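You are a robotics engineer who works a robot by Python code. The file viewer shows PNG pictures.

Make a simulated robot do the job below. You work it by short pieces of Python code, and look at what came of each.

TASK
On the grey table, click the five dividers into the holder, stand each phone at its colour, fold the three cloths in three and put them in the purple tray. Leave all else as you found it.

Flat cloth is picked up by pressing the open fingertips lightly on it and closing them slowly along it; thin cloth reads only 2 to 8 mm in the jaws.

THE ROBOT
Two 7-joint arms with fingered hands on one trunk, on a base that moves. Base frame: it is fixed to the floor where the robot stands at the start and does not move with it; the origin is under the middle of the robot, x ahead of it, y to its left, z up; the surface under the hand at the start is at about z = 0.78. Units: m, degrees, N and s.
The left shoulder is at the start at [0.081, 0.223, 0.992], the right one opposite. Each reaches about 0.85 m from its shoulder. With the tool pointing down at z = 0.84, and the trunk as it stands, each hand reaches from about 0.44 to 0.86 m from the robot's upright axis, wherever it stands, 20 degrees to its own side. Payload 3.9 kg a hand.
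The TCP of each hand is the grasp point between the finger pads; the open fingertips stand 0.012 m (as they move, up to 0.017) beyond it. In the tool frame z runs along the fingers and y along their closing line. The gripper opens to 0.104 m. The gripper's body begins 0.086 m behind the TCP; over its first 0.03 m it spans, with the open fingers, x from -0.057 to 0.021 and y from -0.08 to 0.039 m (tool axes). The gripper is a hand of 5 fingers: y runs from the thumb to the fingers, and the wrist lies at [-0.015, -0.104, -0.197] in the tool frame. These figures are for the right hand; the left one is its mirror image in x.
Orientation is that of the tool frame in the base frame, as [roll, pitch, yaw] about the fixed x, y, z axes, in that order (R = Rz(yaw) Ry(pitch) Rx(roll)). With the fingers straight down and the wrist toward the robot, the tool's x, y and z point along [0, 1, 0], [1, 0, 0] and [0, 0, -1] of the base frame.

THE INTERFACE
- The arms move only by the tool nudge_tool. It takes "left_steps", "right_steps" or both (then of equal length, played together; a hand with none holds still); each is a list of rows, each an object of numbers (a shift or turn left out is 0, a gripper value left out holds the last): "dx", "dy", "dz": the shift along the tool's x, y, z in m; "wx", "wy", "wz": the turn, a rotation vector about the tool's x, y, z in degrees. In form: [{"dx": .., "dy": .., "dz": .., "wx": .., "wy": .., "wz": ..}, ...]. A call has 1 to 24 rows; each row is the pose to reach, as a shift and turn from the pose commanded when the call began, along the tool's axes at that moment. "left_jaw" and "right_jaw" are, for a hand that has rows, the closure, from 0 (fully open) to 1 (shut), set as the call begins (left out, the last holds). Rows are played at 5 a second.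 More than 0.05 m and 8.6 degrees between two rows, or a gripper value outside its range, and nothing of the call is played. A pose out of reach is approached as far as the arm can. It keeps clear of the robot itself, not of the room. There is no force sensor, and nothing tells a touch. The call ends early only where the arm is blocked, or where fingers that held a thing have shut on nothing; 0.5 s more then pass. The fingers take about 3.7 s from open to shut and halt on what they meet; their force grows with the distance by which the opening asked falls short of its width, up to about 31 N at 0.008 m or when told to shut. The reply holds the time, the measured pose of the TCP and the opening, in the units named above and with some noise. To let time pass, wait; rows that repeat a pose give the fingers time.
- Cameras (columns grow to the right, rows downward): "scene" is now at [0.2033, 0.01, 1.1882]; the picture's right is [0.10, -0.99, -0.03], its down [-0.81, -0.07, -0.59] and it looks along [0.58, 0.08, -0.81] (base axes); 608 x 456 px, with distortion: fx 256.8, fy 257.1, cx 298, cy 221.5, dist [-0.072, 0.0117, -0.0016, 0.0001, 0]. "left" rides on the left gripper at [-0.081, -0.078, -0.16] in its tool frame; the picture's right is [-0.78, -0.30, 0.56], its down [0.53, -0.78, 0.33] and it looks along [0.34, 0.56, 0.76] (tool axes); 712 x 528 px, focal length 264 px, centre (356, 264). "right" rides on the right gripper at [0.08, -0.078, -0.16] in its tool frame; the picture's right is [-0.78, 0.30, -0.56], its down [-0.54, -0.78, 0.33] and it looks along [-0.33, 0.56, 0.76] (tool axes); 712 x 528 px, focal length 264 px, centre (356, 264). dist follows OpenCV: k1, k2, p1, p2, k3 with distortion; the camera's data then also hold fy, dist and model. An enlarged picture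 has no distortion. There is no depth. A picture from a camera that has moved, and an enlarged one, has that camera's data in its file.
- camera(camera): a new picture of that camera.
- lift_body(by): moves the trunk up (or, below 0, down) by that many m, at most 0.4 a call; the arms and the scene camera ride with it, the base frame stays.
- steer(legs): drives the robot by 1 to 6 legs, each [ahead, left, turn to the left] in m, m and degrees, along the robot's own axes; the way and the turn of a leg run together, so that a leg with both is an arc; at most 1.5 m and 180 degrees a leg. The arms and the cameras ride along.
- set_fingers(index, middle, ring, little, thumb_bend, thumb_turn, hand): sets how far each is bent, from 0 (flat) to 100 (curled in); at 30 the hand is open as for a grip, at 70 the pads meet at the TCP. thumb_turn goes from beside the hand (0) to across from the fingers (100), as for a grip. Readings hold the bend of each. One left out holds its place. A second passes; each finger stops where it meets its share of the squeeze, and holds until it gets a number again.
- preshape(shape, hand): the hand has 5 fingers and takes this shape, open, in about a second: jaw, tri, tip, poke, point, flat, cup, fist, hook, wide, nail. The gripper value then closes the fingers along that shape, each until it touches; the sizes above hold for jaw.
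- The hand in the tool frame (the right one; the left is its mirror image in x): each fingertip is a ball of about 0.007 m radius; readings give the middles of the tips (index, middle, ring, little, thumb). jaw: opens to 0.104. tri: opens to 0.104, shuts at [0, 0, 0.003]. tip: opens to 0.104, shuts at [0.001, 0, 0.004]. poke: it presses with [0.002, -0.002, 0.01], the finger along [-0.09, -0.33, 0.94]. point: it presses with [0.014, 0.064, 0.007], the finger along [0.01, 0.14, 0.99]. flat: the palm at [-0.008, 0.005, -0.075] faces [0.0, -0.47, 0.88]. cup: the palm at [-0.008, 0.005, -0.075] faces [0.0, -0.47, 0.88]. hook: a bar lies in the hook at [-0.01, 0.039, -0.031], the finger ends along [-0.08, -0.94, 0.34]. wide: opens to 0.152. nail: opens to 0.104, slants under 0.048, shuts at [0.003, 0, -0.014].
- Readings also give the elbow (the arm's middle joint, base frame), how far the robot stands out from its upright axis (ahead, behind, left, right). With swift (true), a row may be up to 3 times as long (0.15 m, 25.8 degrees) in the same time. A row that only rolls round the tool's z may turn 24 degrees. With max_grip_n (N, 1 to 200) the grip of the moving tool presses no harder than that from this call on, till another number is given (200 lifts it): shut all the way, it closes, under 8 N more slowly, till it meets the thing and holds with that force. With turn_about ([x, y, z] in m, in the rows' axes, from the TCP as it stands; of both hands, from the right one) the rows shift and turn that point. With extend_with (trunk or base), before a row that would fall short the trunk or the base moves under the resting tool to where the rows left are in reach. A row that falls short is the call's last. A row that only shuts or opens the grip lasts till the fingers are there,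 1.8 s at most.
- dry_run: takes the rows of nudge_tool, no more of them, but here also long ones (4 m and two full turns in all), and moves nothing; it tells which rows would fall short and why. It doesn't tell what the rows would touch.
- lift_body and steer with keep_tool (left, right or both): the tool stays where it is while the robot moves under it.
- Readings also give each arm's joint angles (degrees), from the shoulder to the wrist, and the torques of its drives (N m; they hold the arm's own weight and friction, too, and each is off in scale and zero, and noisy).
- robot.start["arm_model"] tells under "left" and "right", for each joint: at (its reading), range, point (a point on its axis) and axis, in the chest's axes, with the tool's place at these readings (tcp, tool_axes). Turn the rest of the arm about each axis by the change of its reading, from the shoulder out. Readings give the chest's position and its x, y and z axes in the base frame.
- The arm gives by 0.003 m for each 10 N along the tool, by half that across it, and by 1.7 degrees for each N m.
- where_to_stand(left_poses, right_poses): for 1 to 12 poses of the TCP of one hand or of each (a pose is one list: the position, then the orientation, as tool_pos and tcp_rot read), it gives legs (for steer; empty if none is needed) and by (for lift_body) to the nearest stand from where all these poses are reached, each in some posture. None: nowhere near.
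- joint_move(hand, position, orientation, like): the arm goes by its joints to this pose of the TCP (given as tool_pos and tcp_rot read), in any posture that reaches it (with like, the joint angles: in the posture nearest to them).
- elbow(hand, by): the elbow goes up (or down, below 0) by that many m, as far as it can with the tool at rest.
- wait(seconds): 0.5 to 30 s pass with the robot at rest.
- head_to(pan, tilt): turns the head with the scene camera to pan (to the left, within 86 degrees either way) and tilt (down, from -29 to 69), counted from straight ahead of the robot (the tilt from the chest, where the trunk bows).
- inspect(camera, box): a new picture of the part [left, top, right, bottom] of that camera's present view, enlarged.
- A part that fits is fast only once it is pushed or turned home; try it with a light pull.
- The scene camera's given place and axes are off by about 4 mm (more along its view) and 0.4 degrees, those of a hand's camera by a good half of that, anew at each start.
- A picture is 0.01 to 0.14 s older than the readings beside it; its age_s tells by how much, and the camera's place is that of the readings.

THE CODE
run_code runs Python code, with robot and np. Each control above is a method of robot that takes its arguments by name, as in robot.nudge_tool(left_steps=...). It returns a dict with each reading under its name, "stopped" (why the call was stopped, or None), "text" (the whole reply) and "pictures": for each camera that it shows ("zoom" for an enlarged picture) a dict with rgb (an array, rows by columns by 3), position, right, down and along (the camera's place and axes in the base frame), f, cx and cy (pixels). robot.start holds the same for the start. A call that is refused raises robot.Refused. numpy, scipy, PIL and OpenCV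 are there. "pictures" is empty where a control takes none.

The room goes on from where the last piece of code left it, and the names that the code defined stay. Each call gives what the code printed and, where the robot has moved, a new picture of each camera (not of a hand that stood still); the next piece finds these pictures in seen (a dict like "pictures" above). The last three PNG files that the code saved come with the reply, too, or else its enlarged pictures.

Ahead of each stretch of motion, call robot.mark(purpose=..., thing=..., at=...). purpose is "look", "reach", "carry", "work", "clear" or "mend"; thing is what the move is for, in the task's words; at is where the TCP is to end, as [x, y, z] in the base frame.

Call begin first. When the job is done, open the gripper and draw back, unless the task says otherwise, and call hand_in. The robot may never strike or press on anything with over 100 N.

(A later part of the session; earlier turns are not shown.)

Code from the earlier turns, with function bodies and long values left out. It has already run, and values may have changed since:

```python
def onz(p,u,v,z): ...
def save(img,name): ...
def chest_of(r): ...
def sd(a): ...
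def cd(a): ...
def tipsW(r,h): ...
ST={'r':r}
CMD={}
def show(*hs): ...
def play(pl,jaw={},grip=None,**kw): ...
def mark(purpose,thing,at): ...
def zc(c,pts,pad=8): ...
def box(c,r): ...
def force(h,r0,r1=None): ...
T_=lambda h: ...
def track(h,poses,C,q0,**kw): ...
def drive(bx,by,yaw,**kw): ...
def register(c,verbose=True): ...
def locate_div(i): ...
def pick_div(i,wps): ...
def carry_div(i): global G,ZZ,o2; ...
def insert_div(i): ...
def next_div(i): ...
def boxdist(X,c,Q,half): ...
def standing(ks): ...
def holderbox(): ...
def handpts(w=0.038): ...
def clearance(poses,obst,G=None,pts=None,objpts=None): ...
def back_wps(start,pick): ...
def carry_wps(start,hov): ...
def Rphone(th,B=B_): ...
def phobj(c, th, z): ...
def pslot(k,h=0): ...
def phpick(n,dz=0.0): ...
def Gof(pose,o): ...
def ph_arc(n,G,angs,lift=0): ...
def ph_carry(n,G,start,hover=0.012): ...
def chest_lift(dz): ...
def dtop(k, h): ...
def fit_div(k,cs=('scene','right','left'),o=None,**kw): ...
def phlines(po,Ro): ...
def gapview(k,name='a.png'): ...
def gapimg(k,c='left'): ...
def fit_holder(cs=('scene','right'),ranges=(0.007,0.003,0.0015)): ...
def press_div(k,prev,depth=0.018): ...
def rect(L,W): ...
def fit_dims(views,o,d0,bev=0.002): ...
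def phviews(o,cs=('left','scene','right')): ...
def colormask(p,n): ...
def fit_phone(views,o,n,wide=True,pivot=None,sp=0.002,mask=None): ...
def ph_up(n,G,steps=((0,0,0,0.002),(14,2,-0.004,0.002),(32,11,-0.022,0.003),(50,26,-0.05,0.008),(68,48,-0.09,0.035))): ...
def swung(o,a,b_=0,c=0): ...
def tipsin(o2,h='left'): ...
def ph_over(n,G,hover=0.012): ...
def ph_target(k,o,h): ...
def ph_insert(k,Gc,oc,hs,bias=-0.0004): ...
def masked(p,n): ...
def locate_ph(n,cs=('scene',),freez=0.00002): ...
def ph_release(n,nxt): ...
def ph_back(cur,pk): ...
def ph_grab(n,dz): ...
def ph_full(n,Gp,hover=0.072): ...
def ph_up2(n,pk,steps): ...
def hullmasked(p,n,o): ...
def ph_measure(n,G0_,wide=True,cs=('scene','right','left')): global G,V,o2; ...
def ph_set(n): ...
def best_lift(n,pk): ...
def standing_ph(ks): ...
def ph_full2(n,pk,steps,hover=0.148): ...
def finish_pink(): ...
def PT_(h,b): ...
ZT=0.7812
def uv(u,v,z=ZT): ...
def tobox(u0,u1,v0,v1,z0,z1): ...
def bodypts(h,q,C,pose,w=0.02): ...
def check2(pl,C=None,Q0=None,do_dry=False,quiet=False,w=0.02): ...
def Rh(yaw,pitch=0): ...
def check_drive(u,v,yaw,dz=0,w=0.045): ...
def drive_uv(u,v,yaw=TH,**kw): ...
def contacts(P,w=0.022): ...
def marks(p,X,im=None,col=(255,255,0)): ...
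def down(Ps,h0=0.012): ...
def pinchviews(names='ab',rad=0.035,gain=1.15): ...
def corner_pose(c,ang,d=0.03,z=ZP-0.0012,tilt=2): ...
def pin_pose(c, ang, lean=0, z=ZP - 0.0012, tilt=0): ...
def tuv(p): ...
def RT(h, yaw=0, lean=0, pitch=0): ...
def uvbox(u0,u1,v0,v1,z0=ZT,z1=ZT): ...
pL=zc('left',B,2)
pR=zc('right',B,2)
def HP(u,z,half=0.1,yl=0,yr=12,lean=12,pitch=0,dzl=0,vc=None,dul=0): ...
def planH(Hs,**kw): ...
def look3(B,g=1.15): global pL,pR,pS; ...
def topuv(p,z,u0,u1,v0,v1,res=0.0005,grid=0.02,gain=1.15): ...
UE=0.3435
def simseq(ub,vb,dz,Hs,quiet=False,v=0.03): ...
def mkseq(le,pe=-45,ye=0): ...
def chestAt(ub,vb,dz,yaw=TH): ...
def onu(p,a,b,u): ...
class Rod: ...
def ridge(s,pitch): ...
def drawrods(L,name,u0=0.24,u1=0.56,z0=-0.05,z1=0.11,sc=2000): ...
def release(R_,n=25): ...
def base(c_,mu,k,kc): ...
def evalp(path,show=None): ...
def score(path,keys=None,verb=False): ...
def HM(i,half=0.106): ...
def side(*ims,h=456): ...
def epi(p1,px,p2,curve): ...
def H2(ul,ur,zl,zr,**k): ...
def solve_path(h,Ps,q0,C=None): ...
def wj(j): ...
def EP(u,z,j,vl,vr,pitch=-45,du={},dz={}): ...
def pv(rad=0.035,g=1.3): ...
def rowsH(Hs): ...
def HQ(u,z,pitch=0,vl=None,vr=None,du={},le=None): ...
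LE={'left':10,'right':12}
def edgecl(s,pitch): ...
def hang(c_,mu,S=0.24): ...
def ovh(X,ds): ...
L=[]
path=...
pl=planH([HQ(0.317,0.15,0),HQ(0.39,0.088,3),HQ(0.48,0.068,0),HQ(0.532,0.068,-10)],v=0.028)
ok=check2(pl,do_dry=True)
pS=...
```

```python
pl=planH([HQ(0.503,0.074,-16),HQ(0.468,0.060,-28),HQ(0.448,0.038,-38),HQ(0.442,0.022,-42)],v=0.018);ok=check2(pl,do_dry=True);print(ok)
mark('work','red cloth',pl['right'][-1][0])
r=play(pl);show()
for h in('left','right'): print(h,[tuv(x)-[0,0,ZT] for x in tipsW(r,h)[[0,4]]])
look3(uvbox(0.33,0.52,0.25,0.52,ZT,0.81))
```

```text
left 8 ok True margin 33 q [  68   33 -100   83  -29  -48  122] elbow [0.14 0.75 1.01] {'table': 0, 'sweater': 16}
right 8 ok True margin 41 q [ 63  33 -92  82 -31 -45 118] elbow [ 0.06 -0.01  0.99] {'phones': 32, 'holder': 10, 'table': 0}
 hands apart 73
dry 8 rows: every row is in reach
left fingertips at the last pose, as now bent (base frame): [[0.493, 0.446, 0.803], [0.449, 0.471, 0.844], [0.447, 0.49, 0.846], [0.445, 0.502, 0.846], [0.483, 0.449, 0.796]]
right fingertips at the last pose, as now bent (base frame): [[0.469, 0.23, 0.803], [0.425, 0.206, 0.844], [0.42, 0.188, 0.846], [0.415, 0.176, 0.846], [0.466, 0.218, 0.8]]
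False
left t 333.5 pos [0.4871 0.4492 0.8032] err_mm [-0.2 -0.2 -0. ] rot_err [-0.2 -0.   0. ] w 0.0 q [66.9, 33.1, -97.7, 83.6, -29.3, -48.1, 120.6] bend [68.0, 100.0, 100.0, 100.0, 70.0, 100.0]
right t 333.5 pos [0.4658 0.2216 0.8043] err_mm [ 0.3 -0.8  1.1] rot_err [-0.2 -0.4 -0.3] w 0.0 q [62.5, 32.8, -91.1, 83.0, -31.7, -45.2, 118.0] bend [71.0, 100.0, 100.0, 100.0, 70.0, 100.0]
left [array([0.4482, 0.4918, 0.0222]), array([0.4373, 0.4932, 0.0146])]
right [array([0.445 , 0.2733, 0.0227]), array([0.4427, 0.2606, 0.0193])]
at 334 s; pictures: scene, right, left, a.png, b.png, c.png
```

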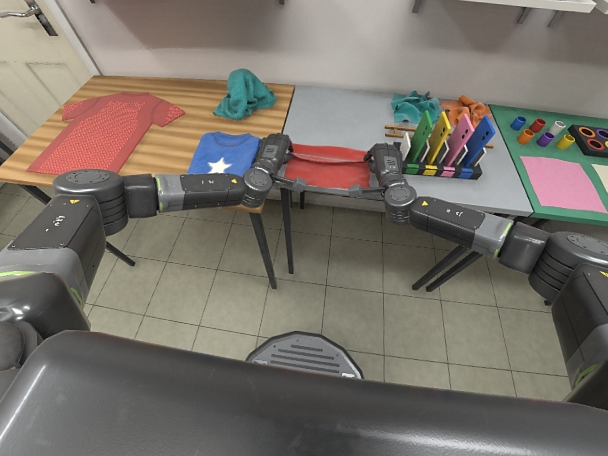

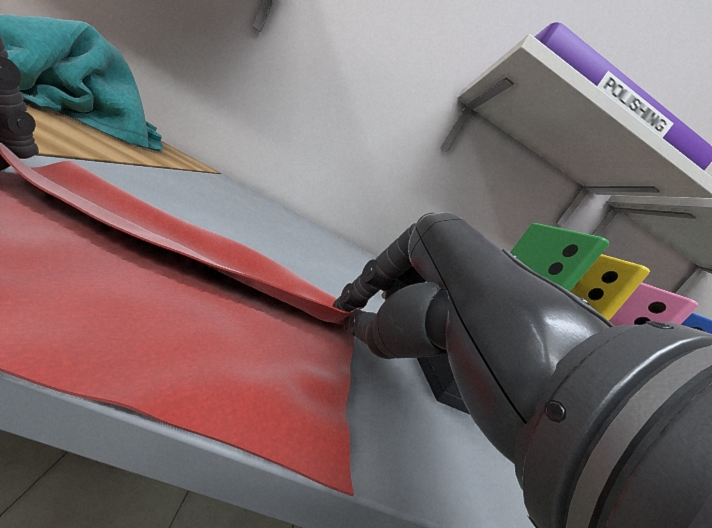

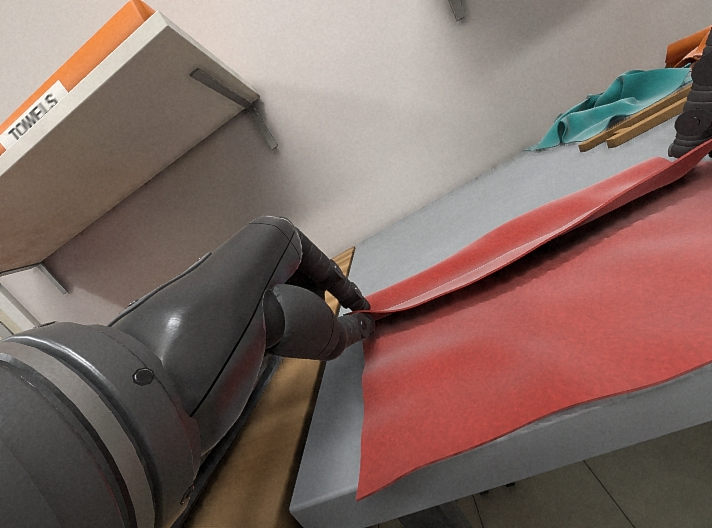

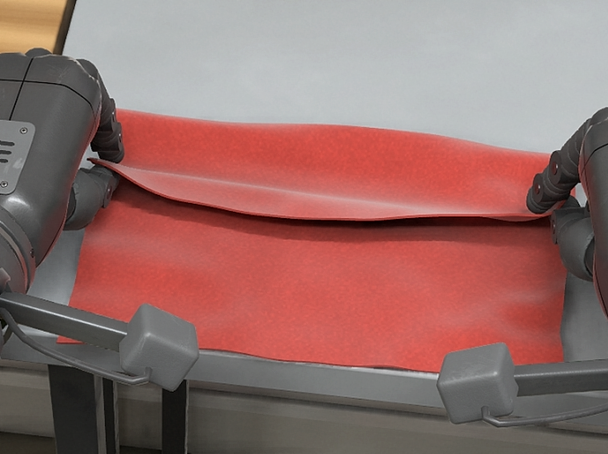

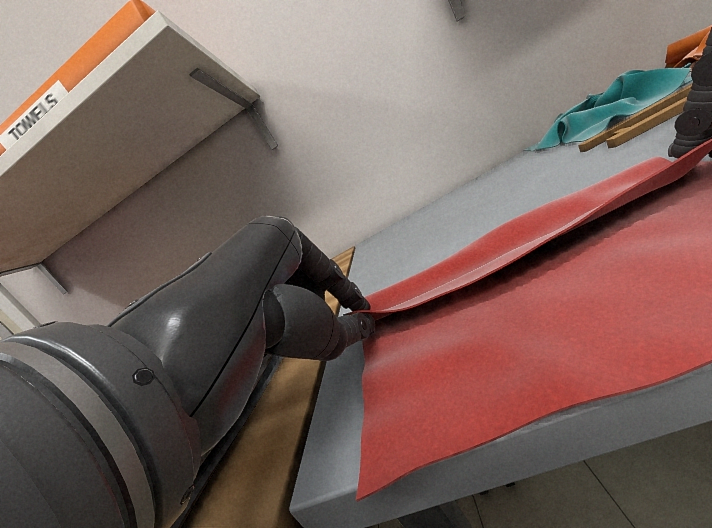

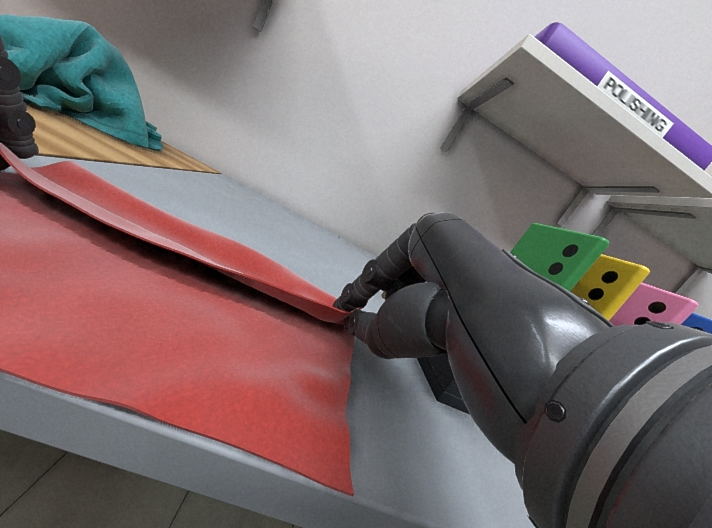

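```python
cL=np.array([(375,313),(400,310),(440,293),(490,270),(540,243),(600,215),(650,190),(700,160)])
for px in((140,186),(200,205),(300,218),(400,218),(480,217)): x,e=epi(pS,px,pL,cL);print(x-[0,0,ZT],e)
print('crease',[np.round(tuv(onz(pS,*px,ZT+0.012)),3) for px in((118,109),(240,124),(340,125),(450,139),(548,154))])
print('near',[np.round(tuv(onz(pS,*px,ZT+0.002)),3) for px in((57,341),(300,360),(400,369),(563,370))])
```

```text
[0.4291 0.474  0.0212] 0.0
[0.4202 0.442  0.0208] 0.0004
[0.4171 0.3917 0.022 ] 0.0004
[0.43   0.3417 0.016 ] 0.0002
[0.4418 0.3009 0.0104] 0.0
crease [array([0.495, 0.496, 0.793]), array([0.492, 0.429, 0.793]), array([0.498, 0.377, 0.793]), array([0.495, 0.318, 0.793]), array([0.491, 0.267, 0.793])]
near [array([0.338, 0.502, 0.783]), array([0.343, 0.383, 0.783]), array([0.344, 0.335, 0.783]), array([0.354, 0.258, 0.783])]
at 334 s; pictures: none, as the robot has not moved
```

```python
VL,VR=0.489,0.271
def EPj(h,u,v_,z,j,pitch=-45):
    R=RT(h,0,LE[h],pitch);return (uv(u,v_,ZT+z)-R@[0,-wj(j),0.003],R)
def both(f): return {h:f(h) for h in('left','right')}
V={'left':VL,'right':VR}
print([tuv(CMD[h][0]-CMD[h][1]@[0,wj(1),-0.003])-[0,0,ZT] for h in CMD])
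V0={'left':0.494,'right':0.266}
seq=[(0.4375,0.0135,0.946,0),(0.436,0.013,0.892,0),(0.432,0.013,0.84,0),(0.422,0.013,0.785,0.1),(0.406,0.014,0.73,0.3),(0.384,0.016,0.68,0.5),(0.358,0.018,0.62,0.7),(0.334,0.015,0.57,0.9),(0.318,0.002,0.51,1),(0.314,-0.016,0.46,1),(0.320,-0.031,0.42,1),(0.332,-0.038,0.42,1),(0.3425,-0.040,0.42,1)]
pl=rowsH([both(lambda h:EPj(h,u_,V0[h]*(1-f)+V[h]*f,z_,j,-42-3*f)) for u_,z_,j,f in seq])
print(check2(pl,do_dry=True))
print([np.round(tuv(P[0])-[0,0,ZT],3) for P in pl['left']])
```

```text
[array([0.4377, 0.4935, 0.0141]), array([0.4376, 0.2666, 0.0141])]
left 13 ok True margin 40 q [  59   36 -100   93  -40  -59  124] elbow [0.11 0.77 0.98] {'table': 1, 'wood': 14, 'sweater': 15}
right 13 ok True margin 40 q [ 55  36 -94  92 -43 -55 122] elbow [ 0.03 -0.03  0.96] {'holder': 9, 'table': 1}
 hands apart 64
dry 13 rows: every row is in reach
left fingertips at the last pose, as now bent (base frame): [[0.419, 0.449, 0.771], [0.373, 0.474, 0.809], [0.37, 0.493, 0.811], [0.369, 0.505, 0.811], [0.409, 0.452, 0.763]]
right fingertips at the last pose, as now bent (base frame): [[0.396, 0.241, 0.77], [0.35, 0.218, 0.809], [0.344, 0.2, 0.81], [0.34, 0.188, 0.811], [0.393, 0.229, 0.768]]
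False
[array([0.444, 0.495, 0.023]), array([0.445, 0.495, 0.025]), array([0.443, 0.495, 0.026]), array([0.435, 0.494, 0.028]), array([0.421, 0.493, 0.032]), array([0.4  , 0.492, 0.035]), array([0.376, 0.491, 0.04 ]), array([0.354, 0.49 , 0.039]), array([0.34 , 0.49 , 0.028]), array([0.338, 0.49 , 0.012]), array([ 0.345,  0.49 , -0.002]), array([ 0.357,  0.49 , -0.009]), array([ 0.368,  0.49 , -0.011])]
at 334 s; pictures: scene
```

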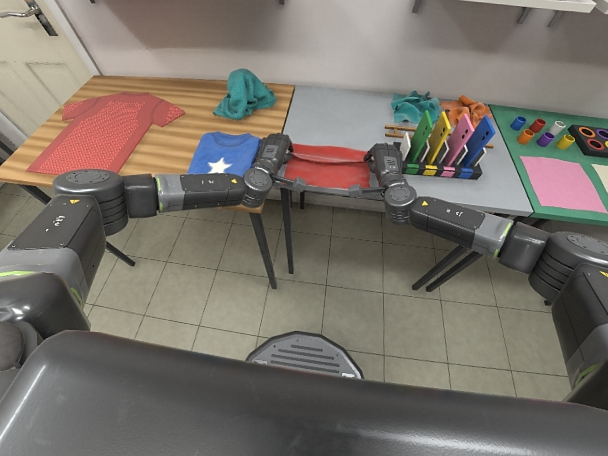

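```python
seq=[(0.4375,0.014,0.93,0),(0.436,0.0135,0.87,0),(0.432,0.013,0.82,0),(0.422,0.013,0.8,0.1),(0.404,0.014,0.8,0.3),(0.378,0.017,0.8,0.55),(0.348,0.019,0.8,0.8),(0.322,0.016,0.8,1)]
pl=rowsH([both(lambda h:EPj(h,u_,V0[h]*(1-f)+V[h]*f,z_,j,-42-3*f)) for u_,z_,j,f in seq])
mark('clear','red cloth',pl['right'][-1][0])
r=play(pl,jaw={'left':0.8,'right':0.8});show()
for h in('left','right'): print(h,[tuv(x)-[0,0,ZT] for x in tipsW(r,h)[[0,4]]])
pS=zc('scene',uvbox(0.32,0.52,0.25,0.52,ZT,0.80),2);save(side(pS['rgb'],topuv(pS,ZT+0.003,0.31,0.54,0.23,0.54,0.0005)),'a.png')
```

```text
left t 335.7 pos [0.3783 0.456  0.8125] err_mm [-0.4  0.7 -0.2] rot_err [0.1 0.2 0.3] w 0.0235 q [61.4, 41.5, -100.4, 106.7, -36.1, -65.4, 117.2] bend [62.0, 93.0, 95.0, 96.0, 61.0, 100.0]
right t 335.7 pos [0.3583 0.2372 0.8135] err_mm [0.6 0.  0.9] rot_err [-0.1 -0.3 -0.4] w 0.0214 q [55.7, 41.1, -93.3, 105.9, -38.5, -61.7, 114.9] bend [61.0, 93.0, 95.0, 96.0, 62.0, 100.0]
left [array([0.3476, 0.4896, 0.0412]), array([0.3217, 0.489 , 0.0161])]
right [array([0.3485, 0.271 , 0.0418]), array([0.3233, 0.2702, 0.0166])]
at 336 s; pictures: scene, right, left, a.png
```

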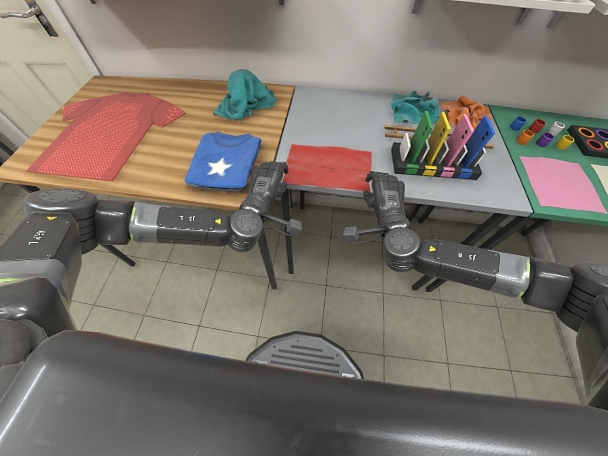

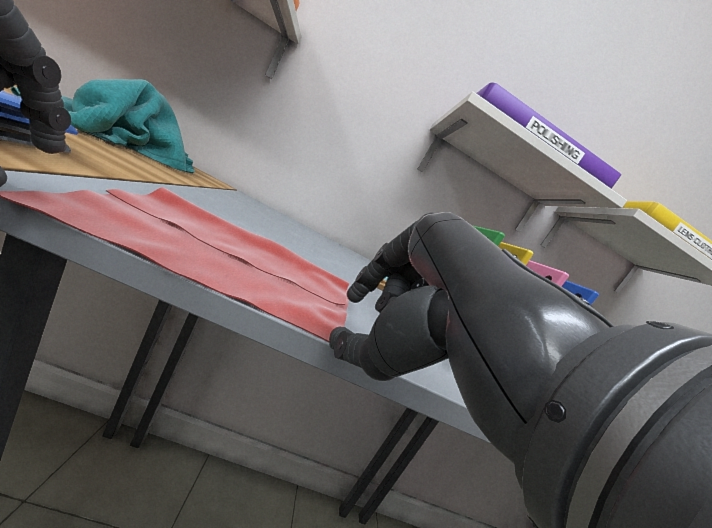

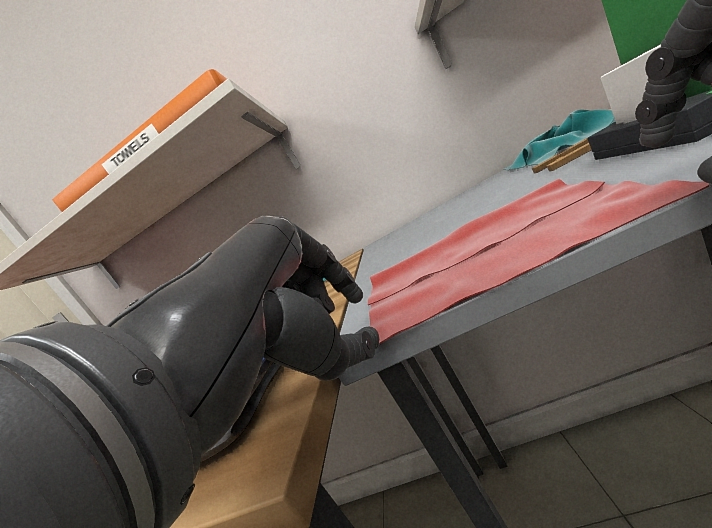

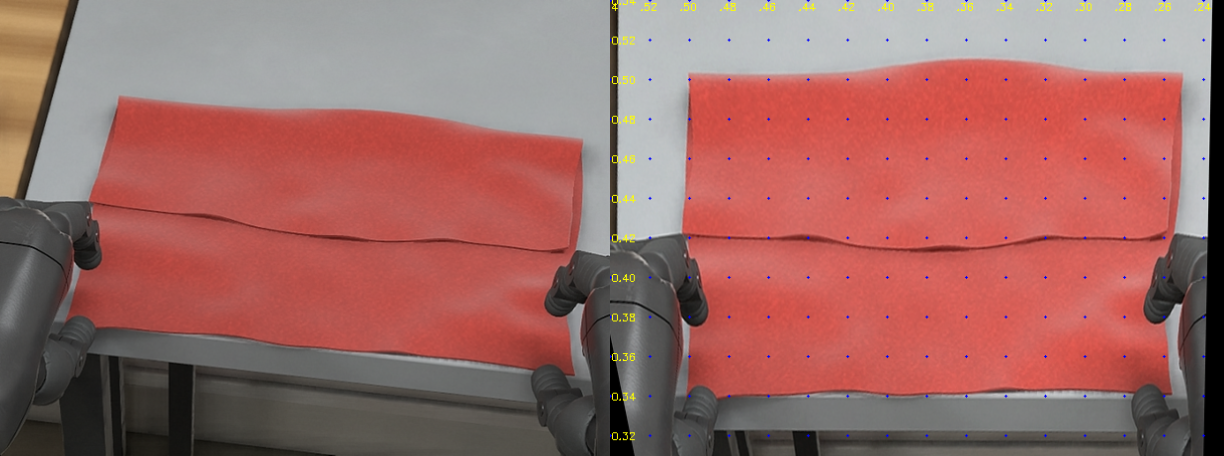

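```python
r0=ST['r']
def drag_over(u_idx,drag,j0=0.8,hp=0.0072,j=0.42):
    d=2*wj(j)*0.7071;ut=u_idx-d;zt=hp-d+0.0005
    seq=[(0.318,0.008),(0.314,-0.004),(0.313,-0.016),(0.315,-0.026),(0.321,-0.033),(0.5*(0.321+ut),zt+0.009),(ut,zt+0.006),(ut,zt+0.002),(ut,zt)]
    Hs=[both(lambda h:EPj(h,u_,V[h],z_,max(j,j0-0.054*(i+1)))) for i,(u_,z_) in enumerate(seq)]
    Hs+=[both(lambda h:EPj(h,ut-drag[h]*f,V[h],zt,j)) for f in(0.15,0.45,0.75,1)]
    return rowsH(Hs)
pl=drag_over(0.396,{'left':0.019,'right':0.022})
print(check2(pl,do_dry=True,w=0.038))
```

```text
left 13 ok True margin 39 q [  58   37 -101   95  -42  -62  124] elbow [0.11 0.77 0.98] {'wood': 9, 'sweater': 15}
right 13 ok True margin 39 q [ 53  37 -94  95 -45 -58 122] elbow [ 0.02 -0.03  0.96] {}
 hands apart 64
dry 13 rows: every row is in reach
left fingertips at the last pose, as now bent (base frame): [[0.407, 0.452, 0.773], [0.36, 0.473, 0.793], [0.355, 0.492, 0.795], [0.353, 0.504, 0.797], [0.381, 0.455, 0.748]]
right fingertips at the last pose, as now bent (base frame): [[0.385, 0.235, 0.774], [0.334, 0.222, 0.793], [0.327, 0.204, 0.793], [0.322, 0.192, 0.796], [0.359, 0.238, 0.749]]
True
at 336 s; pictures: scene
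```

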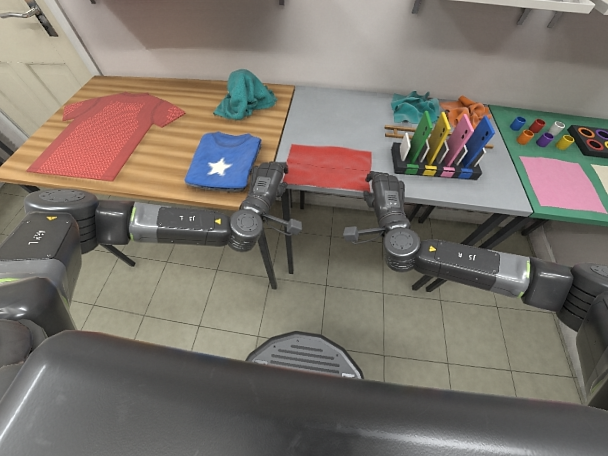

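```python
def drag_over(u_idx,drag,j0=0.8,hp=0.0072,j=0.46,pt=-40):
    w2=2*wj(j);ut=u_idx-w2*cd(pt);zt=hp+w2*sd(pt)+0.0005
    seq=[(0.318,0.008),(0.314,-0.003),(0.313,-0.013),(0.315,-0.022),(0.321,-0.028),(0.5*(0.321+ut),zt+0.008),(ut,zt+0.005),(ut,zt+0.002),(ut,zt)]
    Hs=[both(lambda h:EPj(h,u_,V[h],z_,max(j,j0-0.054*(i+1)),max(-45+2*i,-45) if -45+2*i<pt else pt)) for i,(u_,z_) in enumerate(seq)]
    Hs+=[both(lambda h:EPj(h,ut-drag[h]*f,V[h],zt,j,pt)) for f in(0.15,0.45,0.75,1)]
    return rowsH(Hs)
pl=drag_over(0.395,{'left':0.019,'right':0.022})
ok=check2(pl,do_dry=False,w=0.036);print(ok)
if ok:
    mark('work','red cloth',pl['right'][-1][0])
    r=play(pl,jaw={'left':0.46,'right':0.46});show();print(force('left',r0),force('right',r0))
    for h in('left','right'): print(h,[tuv(x)-[0,0,ZT] for x in tipsW(r,h)[[0,1,4]]])
    look3(uvbox(0.31,0.48,0.25,0.51,ZT-0.02,0.79),1.0)
```

```text
left 13 ok True margin 39 q [  60   38 -101   98  -34  -59  120] elbow [0.11 0.78 0.99] {'wood': 14, 'sweater': 15}
right 13 ok True margin 39 q [ 55  38 -94  98 -36 -56 117] elbow [ 0.02 -0.04  0.97] {}
 hands apart 64
True
left t 338.8 pos [0.3909 0.4538 0.7682] err_mm [-0.5 -0.3  0.5] rot_err [-0.2 -0.1 -0. ] w 0.0573 q [60.4, 38.5, -101.2, 98.7, -33.8, -60.0, 120.2] bend [47.0, 93.0, 95.0, 96.0, 49.0, 100.0]
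right t 338.8 pos [0.368  0.2361 0.7686] err_mm [ 0.6 -0.1  1. ] rot_err [-0.3 -0.4 -0.4] w 0.0554 q [54.1, 38.4, -93.1, 98.6, -36.2, -56.9, 116.6] bend [48.0, 93.0, 95.0, 96.0, 49.0, 100.0]
[-1.3  1.1 -0.5] [ 0.   0.  -0.7]
left [array([0.3758, 0.4883, 0.0077]), array([0.3134, 0.507 , 0.0185]), array([ 0.3196,  0.4885, -0.0377])]
right [array([0.3736, 0.2713, 0.0064]), array([0.3122, 0.2531, 0.0184]), array([ 0.3189,  0.2717, -0.0383])]
at 339 s; pictures: scene, right, left, a.png, b.png, c.png
```

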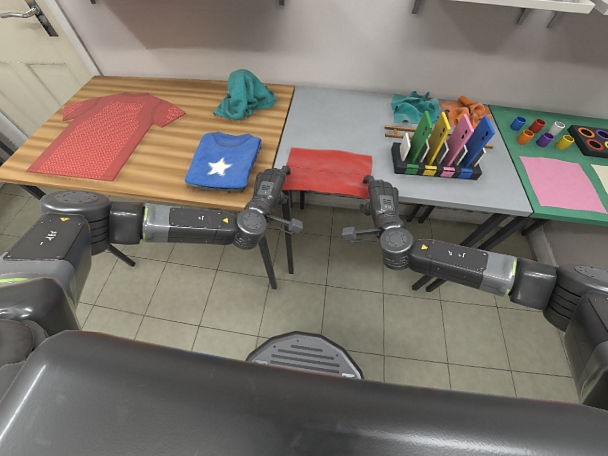

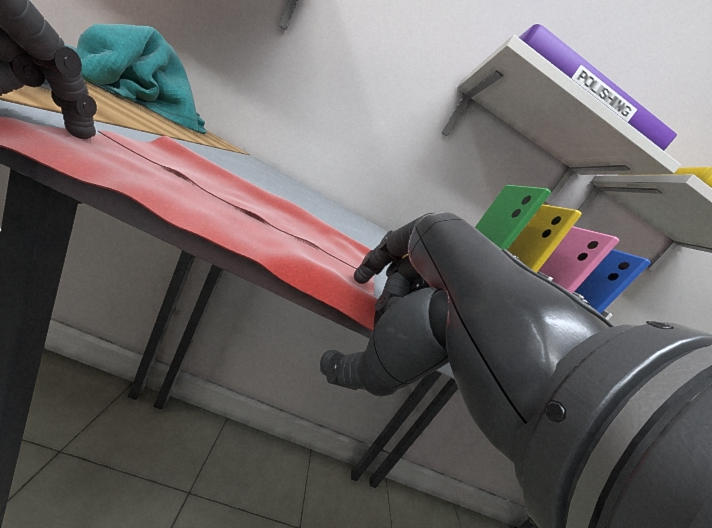

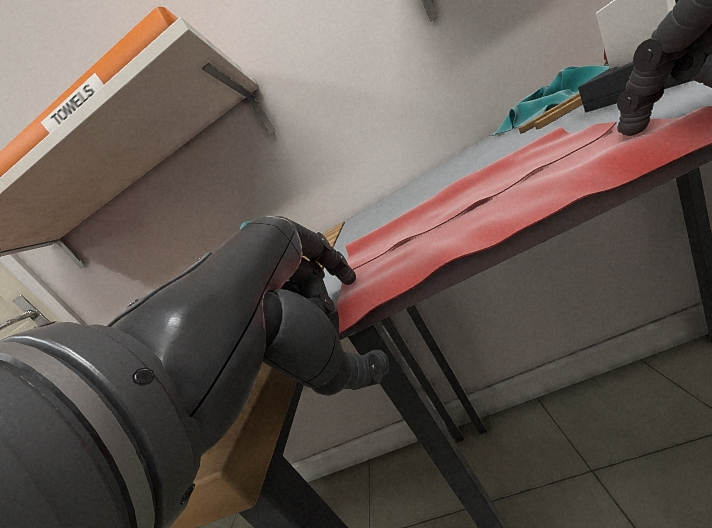

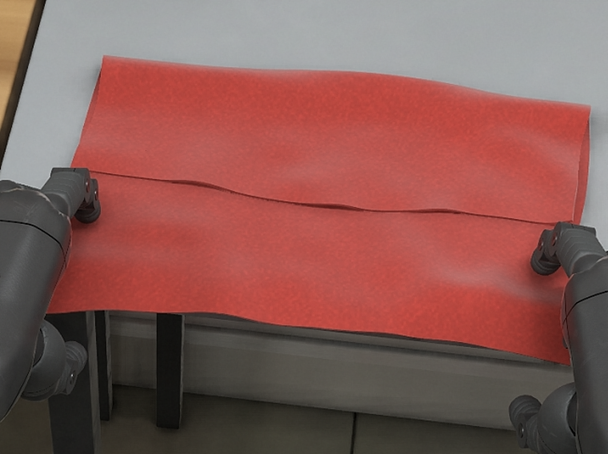

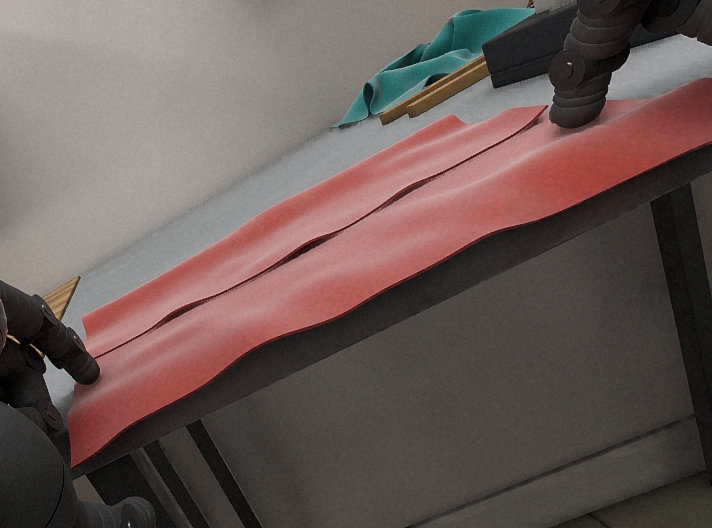

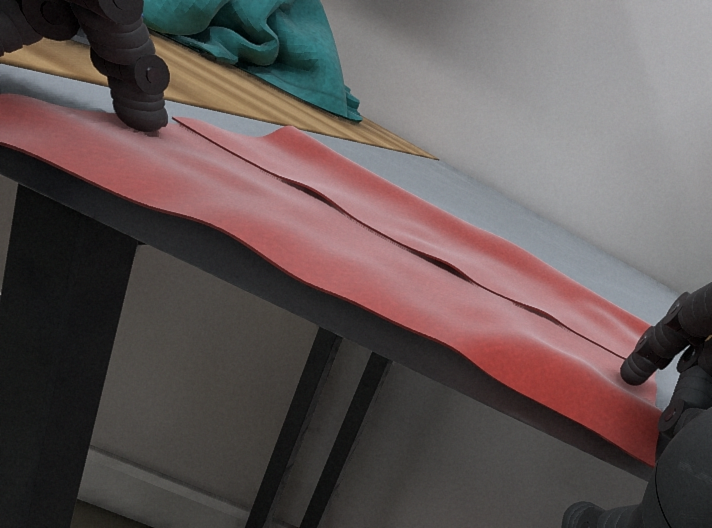

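```python
cL=np.array([(71,467),(100,450),(135,424),(200,388),(255,346),(330,319),(400,279),(500,230),(560,213),(640,176),(712,141)])
for px in((60,313),(110,310),(300,325),(520,355),(565,364)): x,e=epi(pS,px,pL,cL);print(x-[0,0,ZT],e)
cR=np.array([(0,145),(100,190),(200,220),(300,283),(400,326),(460,353),(500,382),(580,422),(655,466)])
for px in((520,355),(565,364)): x,e=epi(pS,px,pR,cR);print(x-[0,0,ZT],e)
```

```text
[ 0.3234  0.4939 -0.0071] 0.0002
[ 0.3268  0.4708 -0.0051] 0.0006
[ 0.3276  0.3817 -0.0019] 0.0002
[ 0.3278  0.2802 -0.0066] 0.0
[ 0.3398  0.2594 -0.0171] 0.0108
[ 0.3278  0.2801 -0.0066] 0.0002
[ 0.3263  0.2595 -0.0077] 0.0
at 339 s; pictures: none, as the robot has not moved
```

```python
def edge_grip(j0=0.46,pt0=-40,zend=-0.0015,uend=0.3305,first=((0.324,-0.032),(0.331,-0.026))):
    seq=list(first)+[(0.3335,-0.020),(0.3335,-0.014),(0.3325,-0.009),(0.331,-0.006),(uend,zend-0.003),(uend,zend-0.002),(uend,zend-0.001),(uend,zend),(uend,zend)]
    return rowsH([both(lambda h:EPj(h,u_,V[h],z_,min(1,j0+0.054*(i+1)),max(-45,pt0-1.5*i))) for i,(u_,z_) in enumerate(seq)])
pl=edge_grip()
mark('reach','red cloth',pl['right'][-1][0])
r=play(pl,jaw={'left':1,'right':1},grip=8);show()
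for h in('left','right'): print(h,[tuv(x)-[0,0,ZT] for x in tipsW(r,h)[[0,4]]],np.array(r[h+'_fingertips'])[[0,4]])
pv(0.025,1.0)
```

```text
left t 341.7 pos [0.3789 0.4553 0.788 ] err_mm [-0.9  0.1  0.2] rot_err [-0.   0.  -0.1] w 0.0 q [59.3, 39.9, -101.3, 102.4, -39.5, -64.4, 120.7] bend [66.0, 93.0, 95.0, 96.0, 70.0, 100.0]
right t 341.7 pos [0.3587 0.2367 0.7886] err_mm [-0.1 -0.4  0.8] rot_err [-0.  -0.3 -0.4] w 0.0003 q [53.1, 39.7, -93.2, 101.7, -42.1, -60.4, 117.9] bend [71.0, 93.0, 95.0, 96.0, 63.0, 100.0]
left [array([0.3414, 0.4874, 0.0078]), array([ 0.3293,  0.4891, -0.0027])] [[-0.0012  0.0063  0.0051]
 [ 0.0002 -0.0097  0.0038]]
right [array([0.3343, 0.2733, 0.0067]), array([ 0.3243,  0.2711, -0.0072])] [[ 0.0031 -0.0006  0.0011]
 [ 0.0004 -0.0175  0.0033]]
at 342 s; pictures: scene, right, left, a.png, b.png
```

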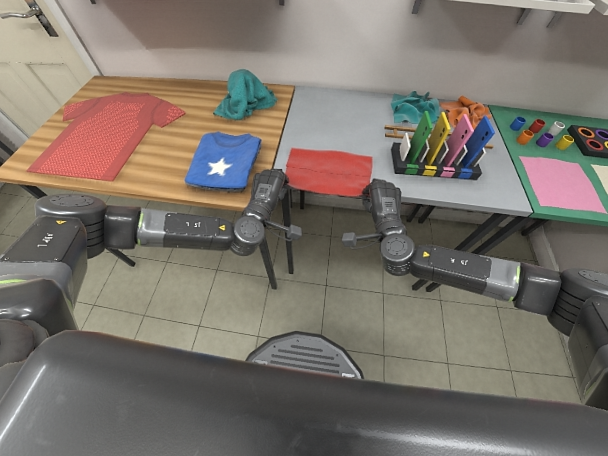

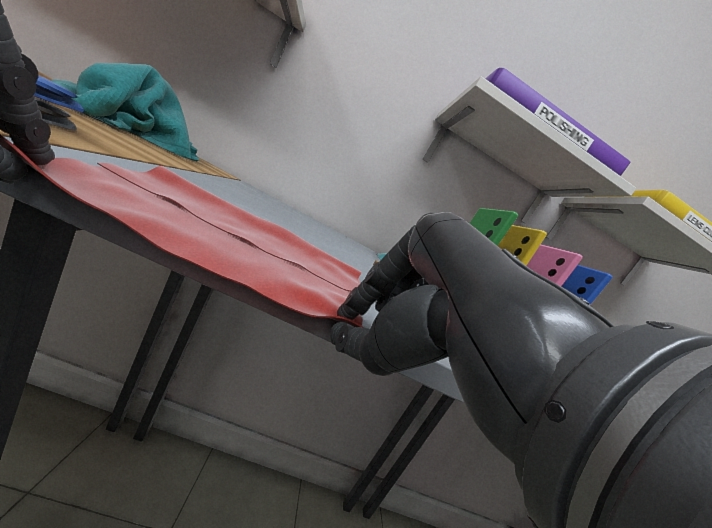

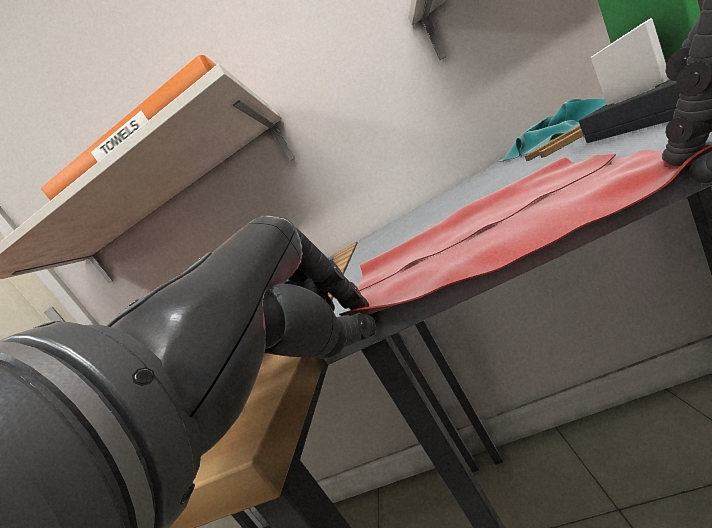

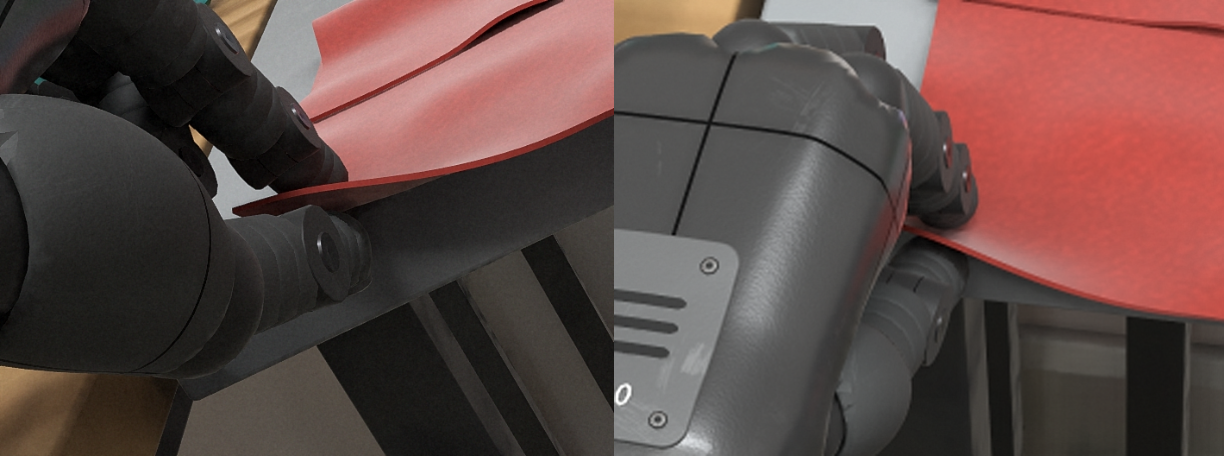

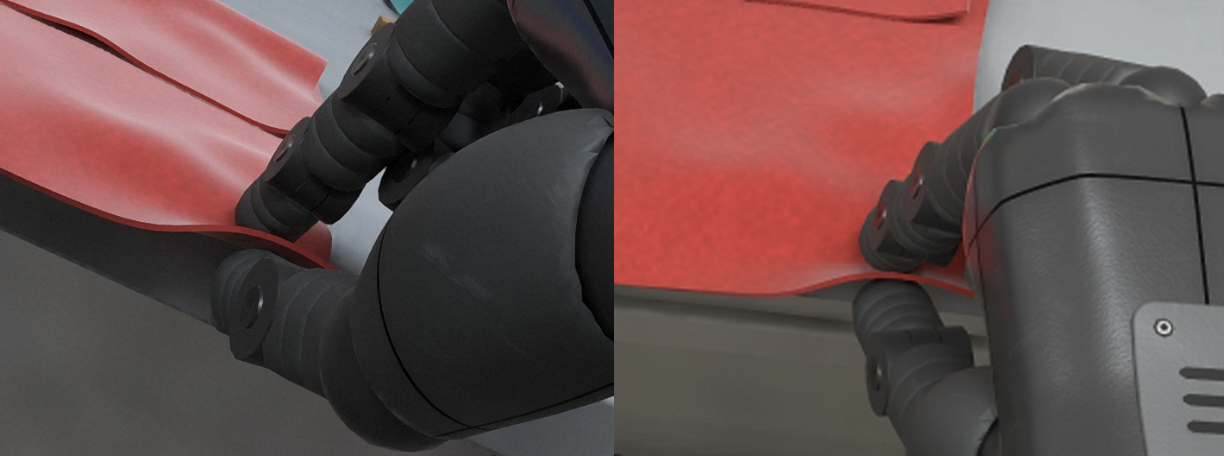

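```python
r=robot.camera(camera='right');print({k:r[k] for k in r if k.startswith('right_') and k[6:] in('bend','fingertips','gripper_width')})
c=tipsW(ST['r'],'right')[[0,4]].mean(0)
save(side(*[np.clip(zc(k,box(c,0.014),2)['rgb']*1.4,0,255) for k in('right','scene')]),'a.png')
print(np.load if 0 else '', [k for k in r.keys()])
```

```text
{}
 ['stopped', 'text', 'taken', 'pictures']
at 342 s; pictures: a.png
```

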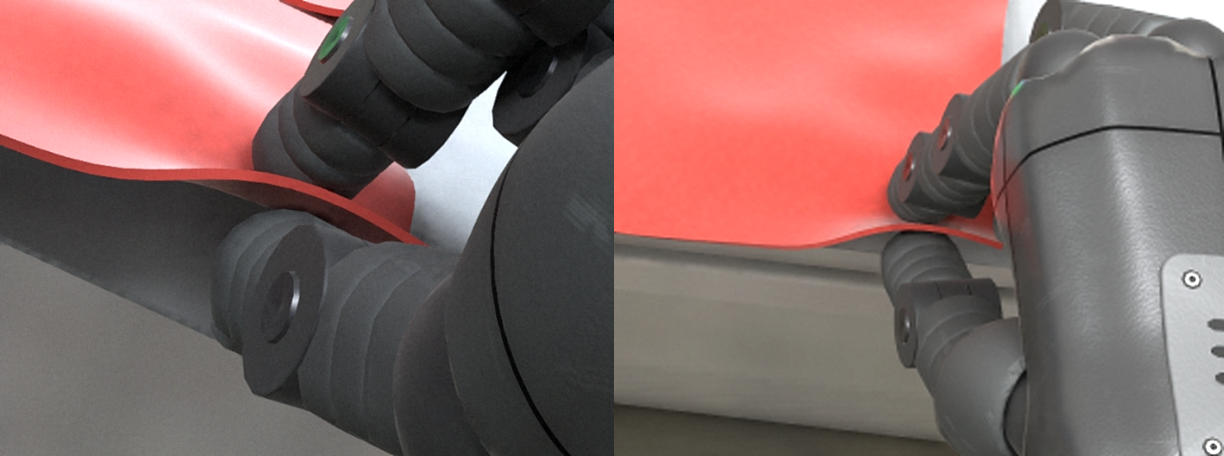

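```python
mark('mend','red cloth',CMD['right'][0])
r=play({'right':[EPj('right',0.328,VR,-0.006,0.9),EPj('right',0.329,VR,-0.0055,0.85),EPj('right',0.330,VR,-0.005,0.8),EPj('right',0.3305,VR,-0.0045,0.8)]},jaw={'right':0.8});show('right')
print([tuv(x)-[0,0,ZT] for x in tipsW(r,'right')[[0,4]]],np.array(r['right_fingertips'])[[0,4]])
save(side(*[np.clip(zc(k,box(c,0.02),2)['rgb']*1.2,0,255) for k in('right','scene')]),'a.png')
```

```text
right t 343.1 pos [0.3666 0.2364 0.7931] err_mm [0.5 0.  1. ] rot_err [-0.  -0.3 -0.4] w 0.0213 q [53.8, 39.4, -92.6, 101.1, -41.2, -59.5, 117.4] bend [61.0, 93.0, 95.0, 96.0, 61.0, 100.0]
[array([0.357 , 0.2707, 0.0215]), array([ 0.3315,  0.2712, -0.0032])] [[-0.0004  0.0172  0.0037]
 [ 0.0001 -0.0183  0.003 ]]
at 343 s; pictures: scene, right, a.png
```

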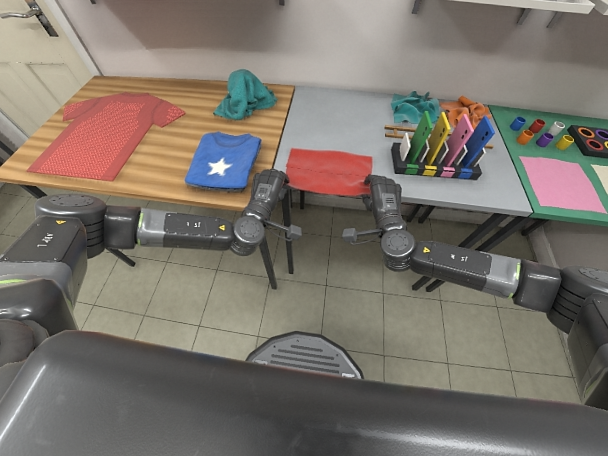

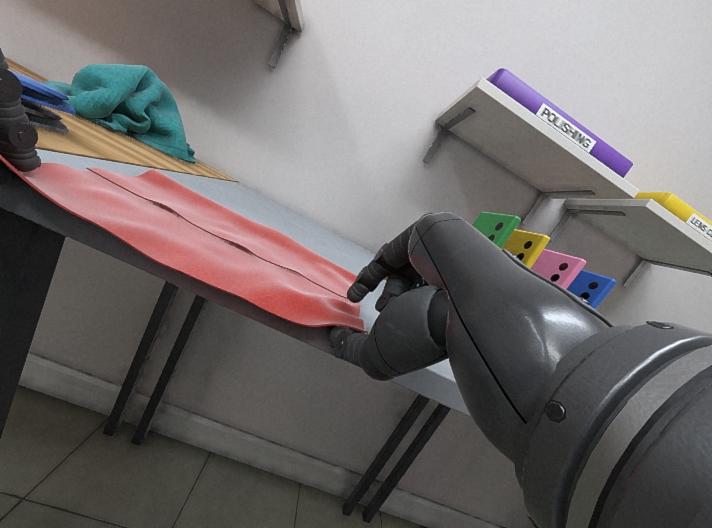

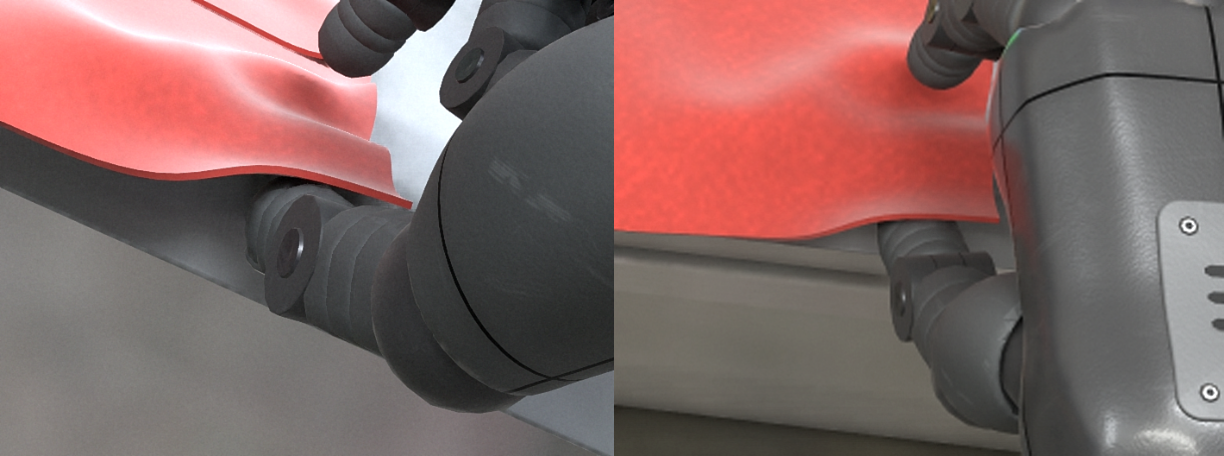

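```python
r=play({'right':[EPj('right',0.3308,VR,z_,j) for z_,j in((-0.004,0.85),(-0.0035,0.905),(-0.003,0.96),(-0.0025,1),(-0.0025,1))]},jaw={'right':1.0},grip=8);show('right')
print([tuv(x)-[0,0,ZT] for x in tipsW(r,'right')[[0,4]]],np.array(r['right_fingertips'])[[0,4]])
save(side(*[np.clip(zc(k,box(c,0.02),2)['rgb']*1.2,0,255) for k in('right','scene')]),'a.png')
```

```text
right t 345.5 pos [0.3597 0.2374 0.7876] err_mm [0.6 0.4 0.8] rot_err [-0.  -0.4 -0.4] w 0.0 q [52.6, 39.4, -92.7, 101.3, -42.4, -60.1, 117.8] bend [67.0, 98.0, 99.0, 100.0, 70.0, 100.0]
[array([0.3422, 0.2747, 0.0061]), array([ 0.3323,  0.2724, -0.0013])] [[ 0.0028  0.0046  0.0058]
 [ 0.0009 -0.0076  0.0035]]
at 345 s; pictures: scene, right, a.png
```

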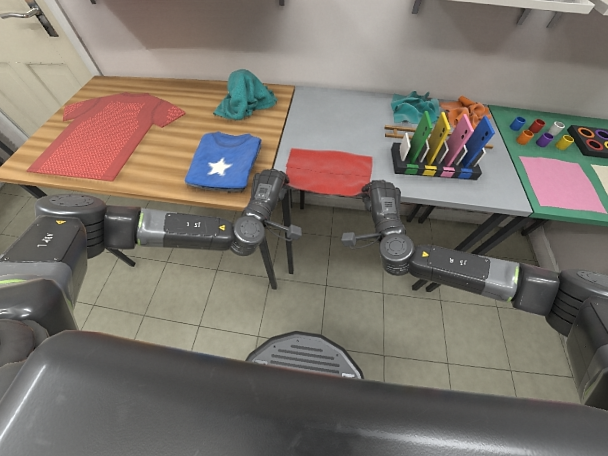

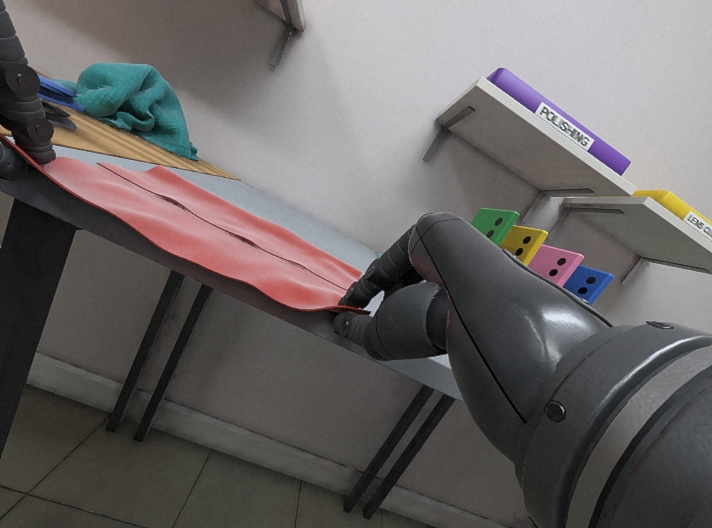

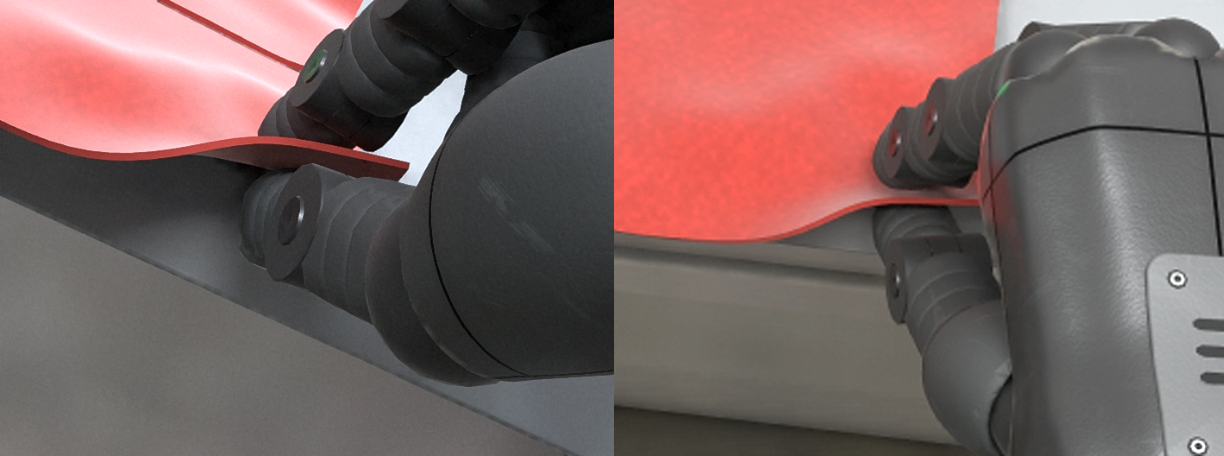

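```python
VL,VR=0.4915,0.2685
F2=[HQ(0.322,0.018,-45),HQ(0.272,0.034,-42),HQ(0.282,0.050,-34),HQ(0.305,0.064,-20),HQ(0.335,0.066,-3),HQ(0.363,0.054,15),HQ(0.380,0.037,28),HQ(0.386,0.025,34)]
pl=planH(F2,v=0.018);print(len(pl['left']),check2(pl,do_dry=True,w=0.01))
o=track('right',pl['right'],chest_of(ST['r']),ST['r']['right_joint angles']);print([np.round(q[4:]).astype(int).tolist() for q,_,_ in o])
pl=planH(F2[:2],v=0.015)
mark('work','red cloth',pl['right'][-1][0])
r=play(pl);show()
for h in('left','right'): print(h,np.array(r[h+'_fingertips'])[[0,4]])
look3(uvbox(0.27,0.43,0.25,0.51,ZT,0.81),1.0)
```

```text
left 16 ok True margin 24 q [ 84  13 -95  39  95 -72  30] elbow [0.19 0.64 1.08] {'wood': 30, 'sweater': 23}
right 16 ok True margin 24 q [ 82  13 -87  39  89 -74  32] elbow [0.14 0.08 1.07] {'phones': 37, 'holder': 5}
 hands apart 66
dry 16 rows: every row is in reach
left fingertips at the last pose, as now bent (base frame): [[0.434, 0.449, 0.799], [0.461, 0.467, 0.854], [0.464, 0.485, 0.859], [0.466, 0.498, 0.862], [0.423, 0.452, 0.808]]
right fingertips at the last pose, as now bent (base frame): [[0.413, 0.234, 0.801], [0.434, 0.209, 0.852], [0.432, 0.191, 0.857], [0.432, 0.179, 0.859], [0.402, 0.233, 0.808]]
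16 True
[[-42, -60, 117], [-41, -61, 116], [-39, -63, 114], [-38, -65, 112], [-33, -66, 109], [-19, -65, 104], [-4, -63, 98], [11, -61, 93], [25, -60, 87], [39, -59, 80], [52, -58, 72], [63, -60, 64], [74, -63, 55], [82, -67, 46], [87, -71, 37], [89, -74, 32]]
left t 347.4 pos [0.3171 0.4631 0.8152] err_mm [-0.8 -0.1  0. ] rot_err [ 0.1  0.2 -0. ] w 0.0 q [59.3, 45.6, -102.5, 118.4, -35.5, -71.9, 113.6] bend [68.0, 100.0, 100.0, 100.0, 70.0, 100.0]
right t 347.4 pos [0.2967 0.2414 0.8147] err_mm [ 0.2  0.2 -0.5] rot_err [ 0.  -0.2 -0.3] w 0.0 q [52.6, 45.3, -94.8, 117.5, -37.7, -68.3, 111.1] bend [67.0, 100.0, 100.0, 100.0, 70.0, 100.0]
left [[-0.0026  0.0066  0.0048]
 [-0.001  -0.0083  0.0034]]
right [[ 0.0028  0.0046  0.0058]
 [ 0.0003 -0.0074  0.0041]]
at 347 s; pictures: scene, right, left, a.png, b.png, c.png
```

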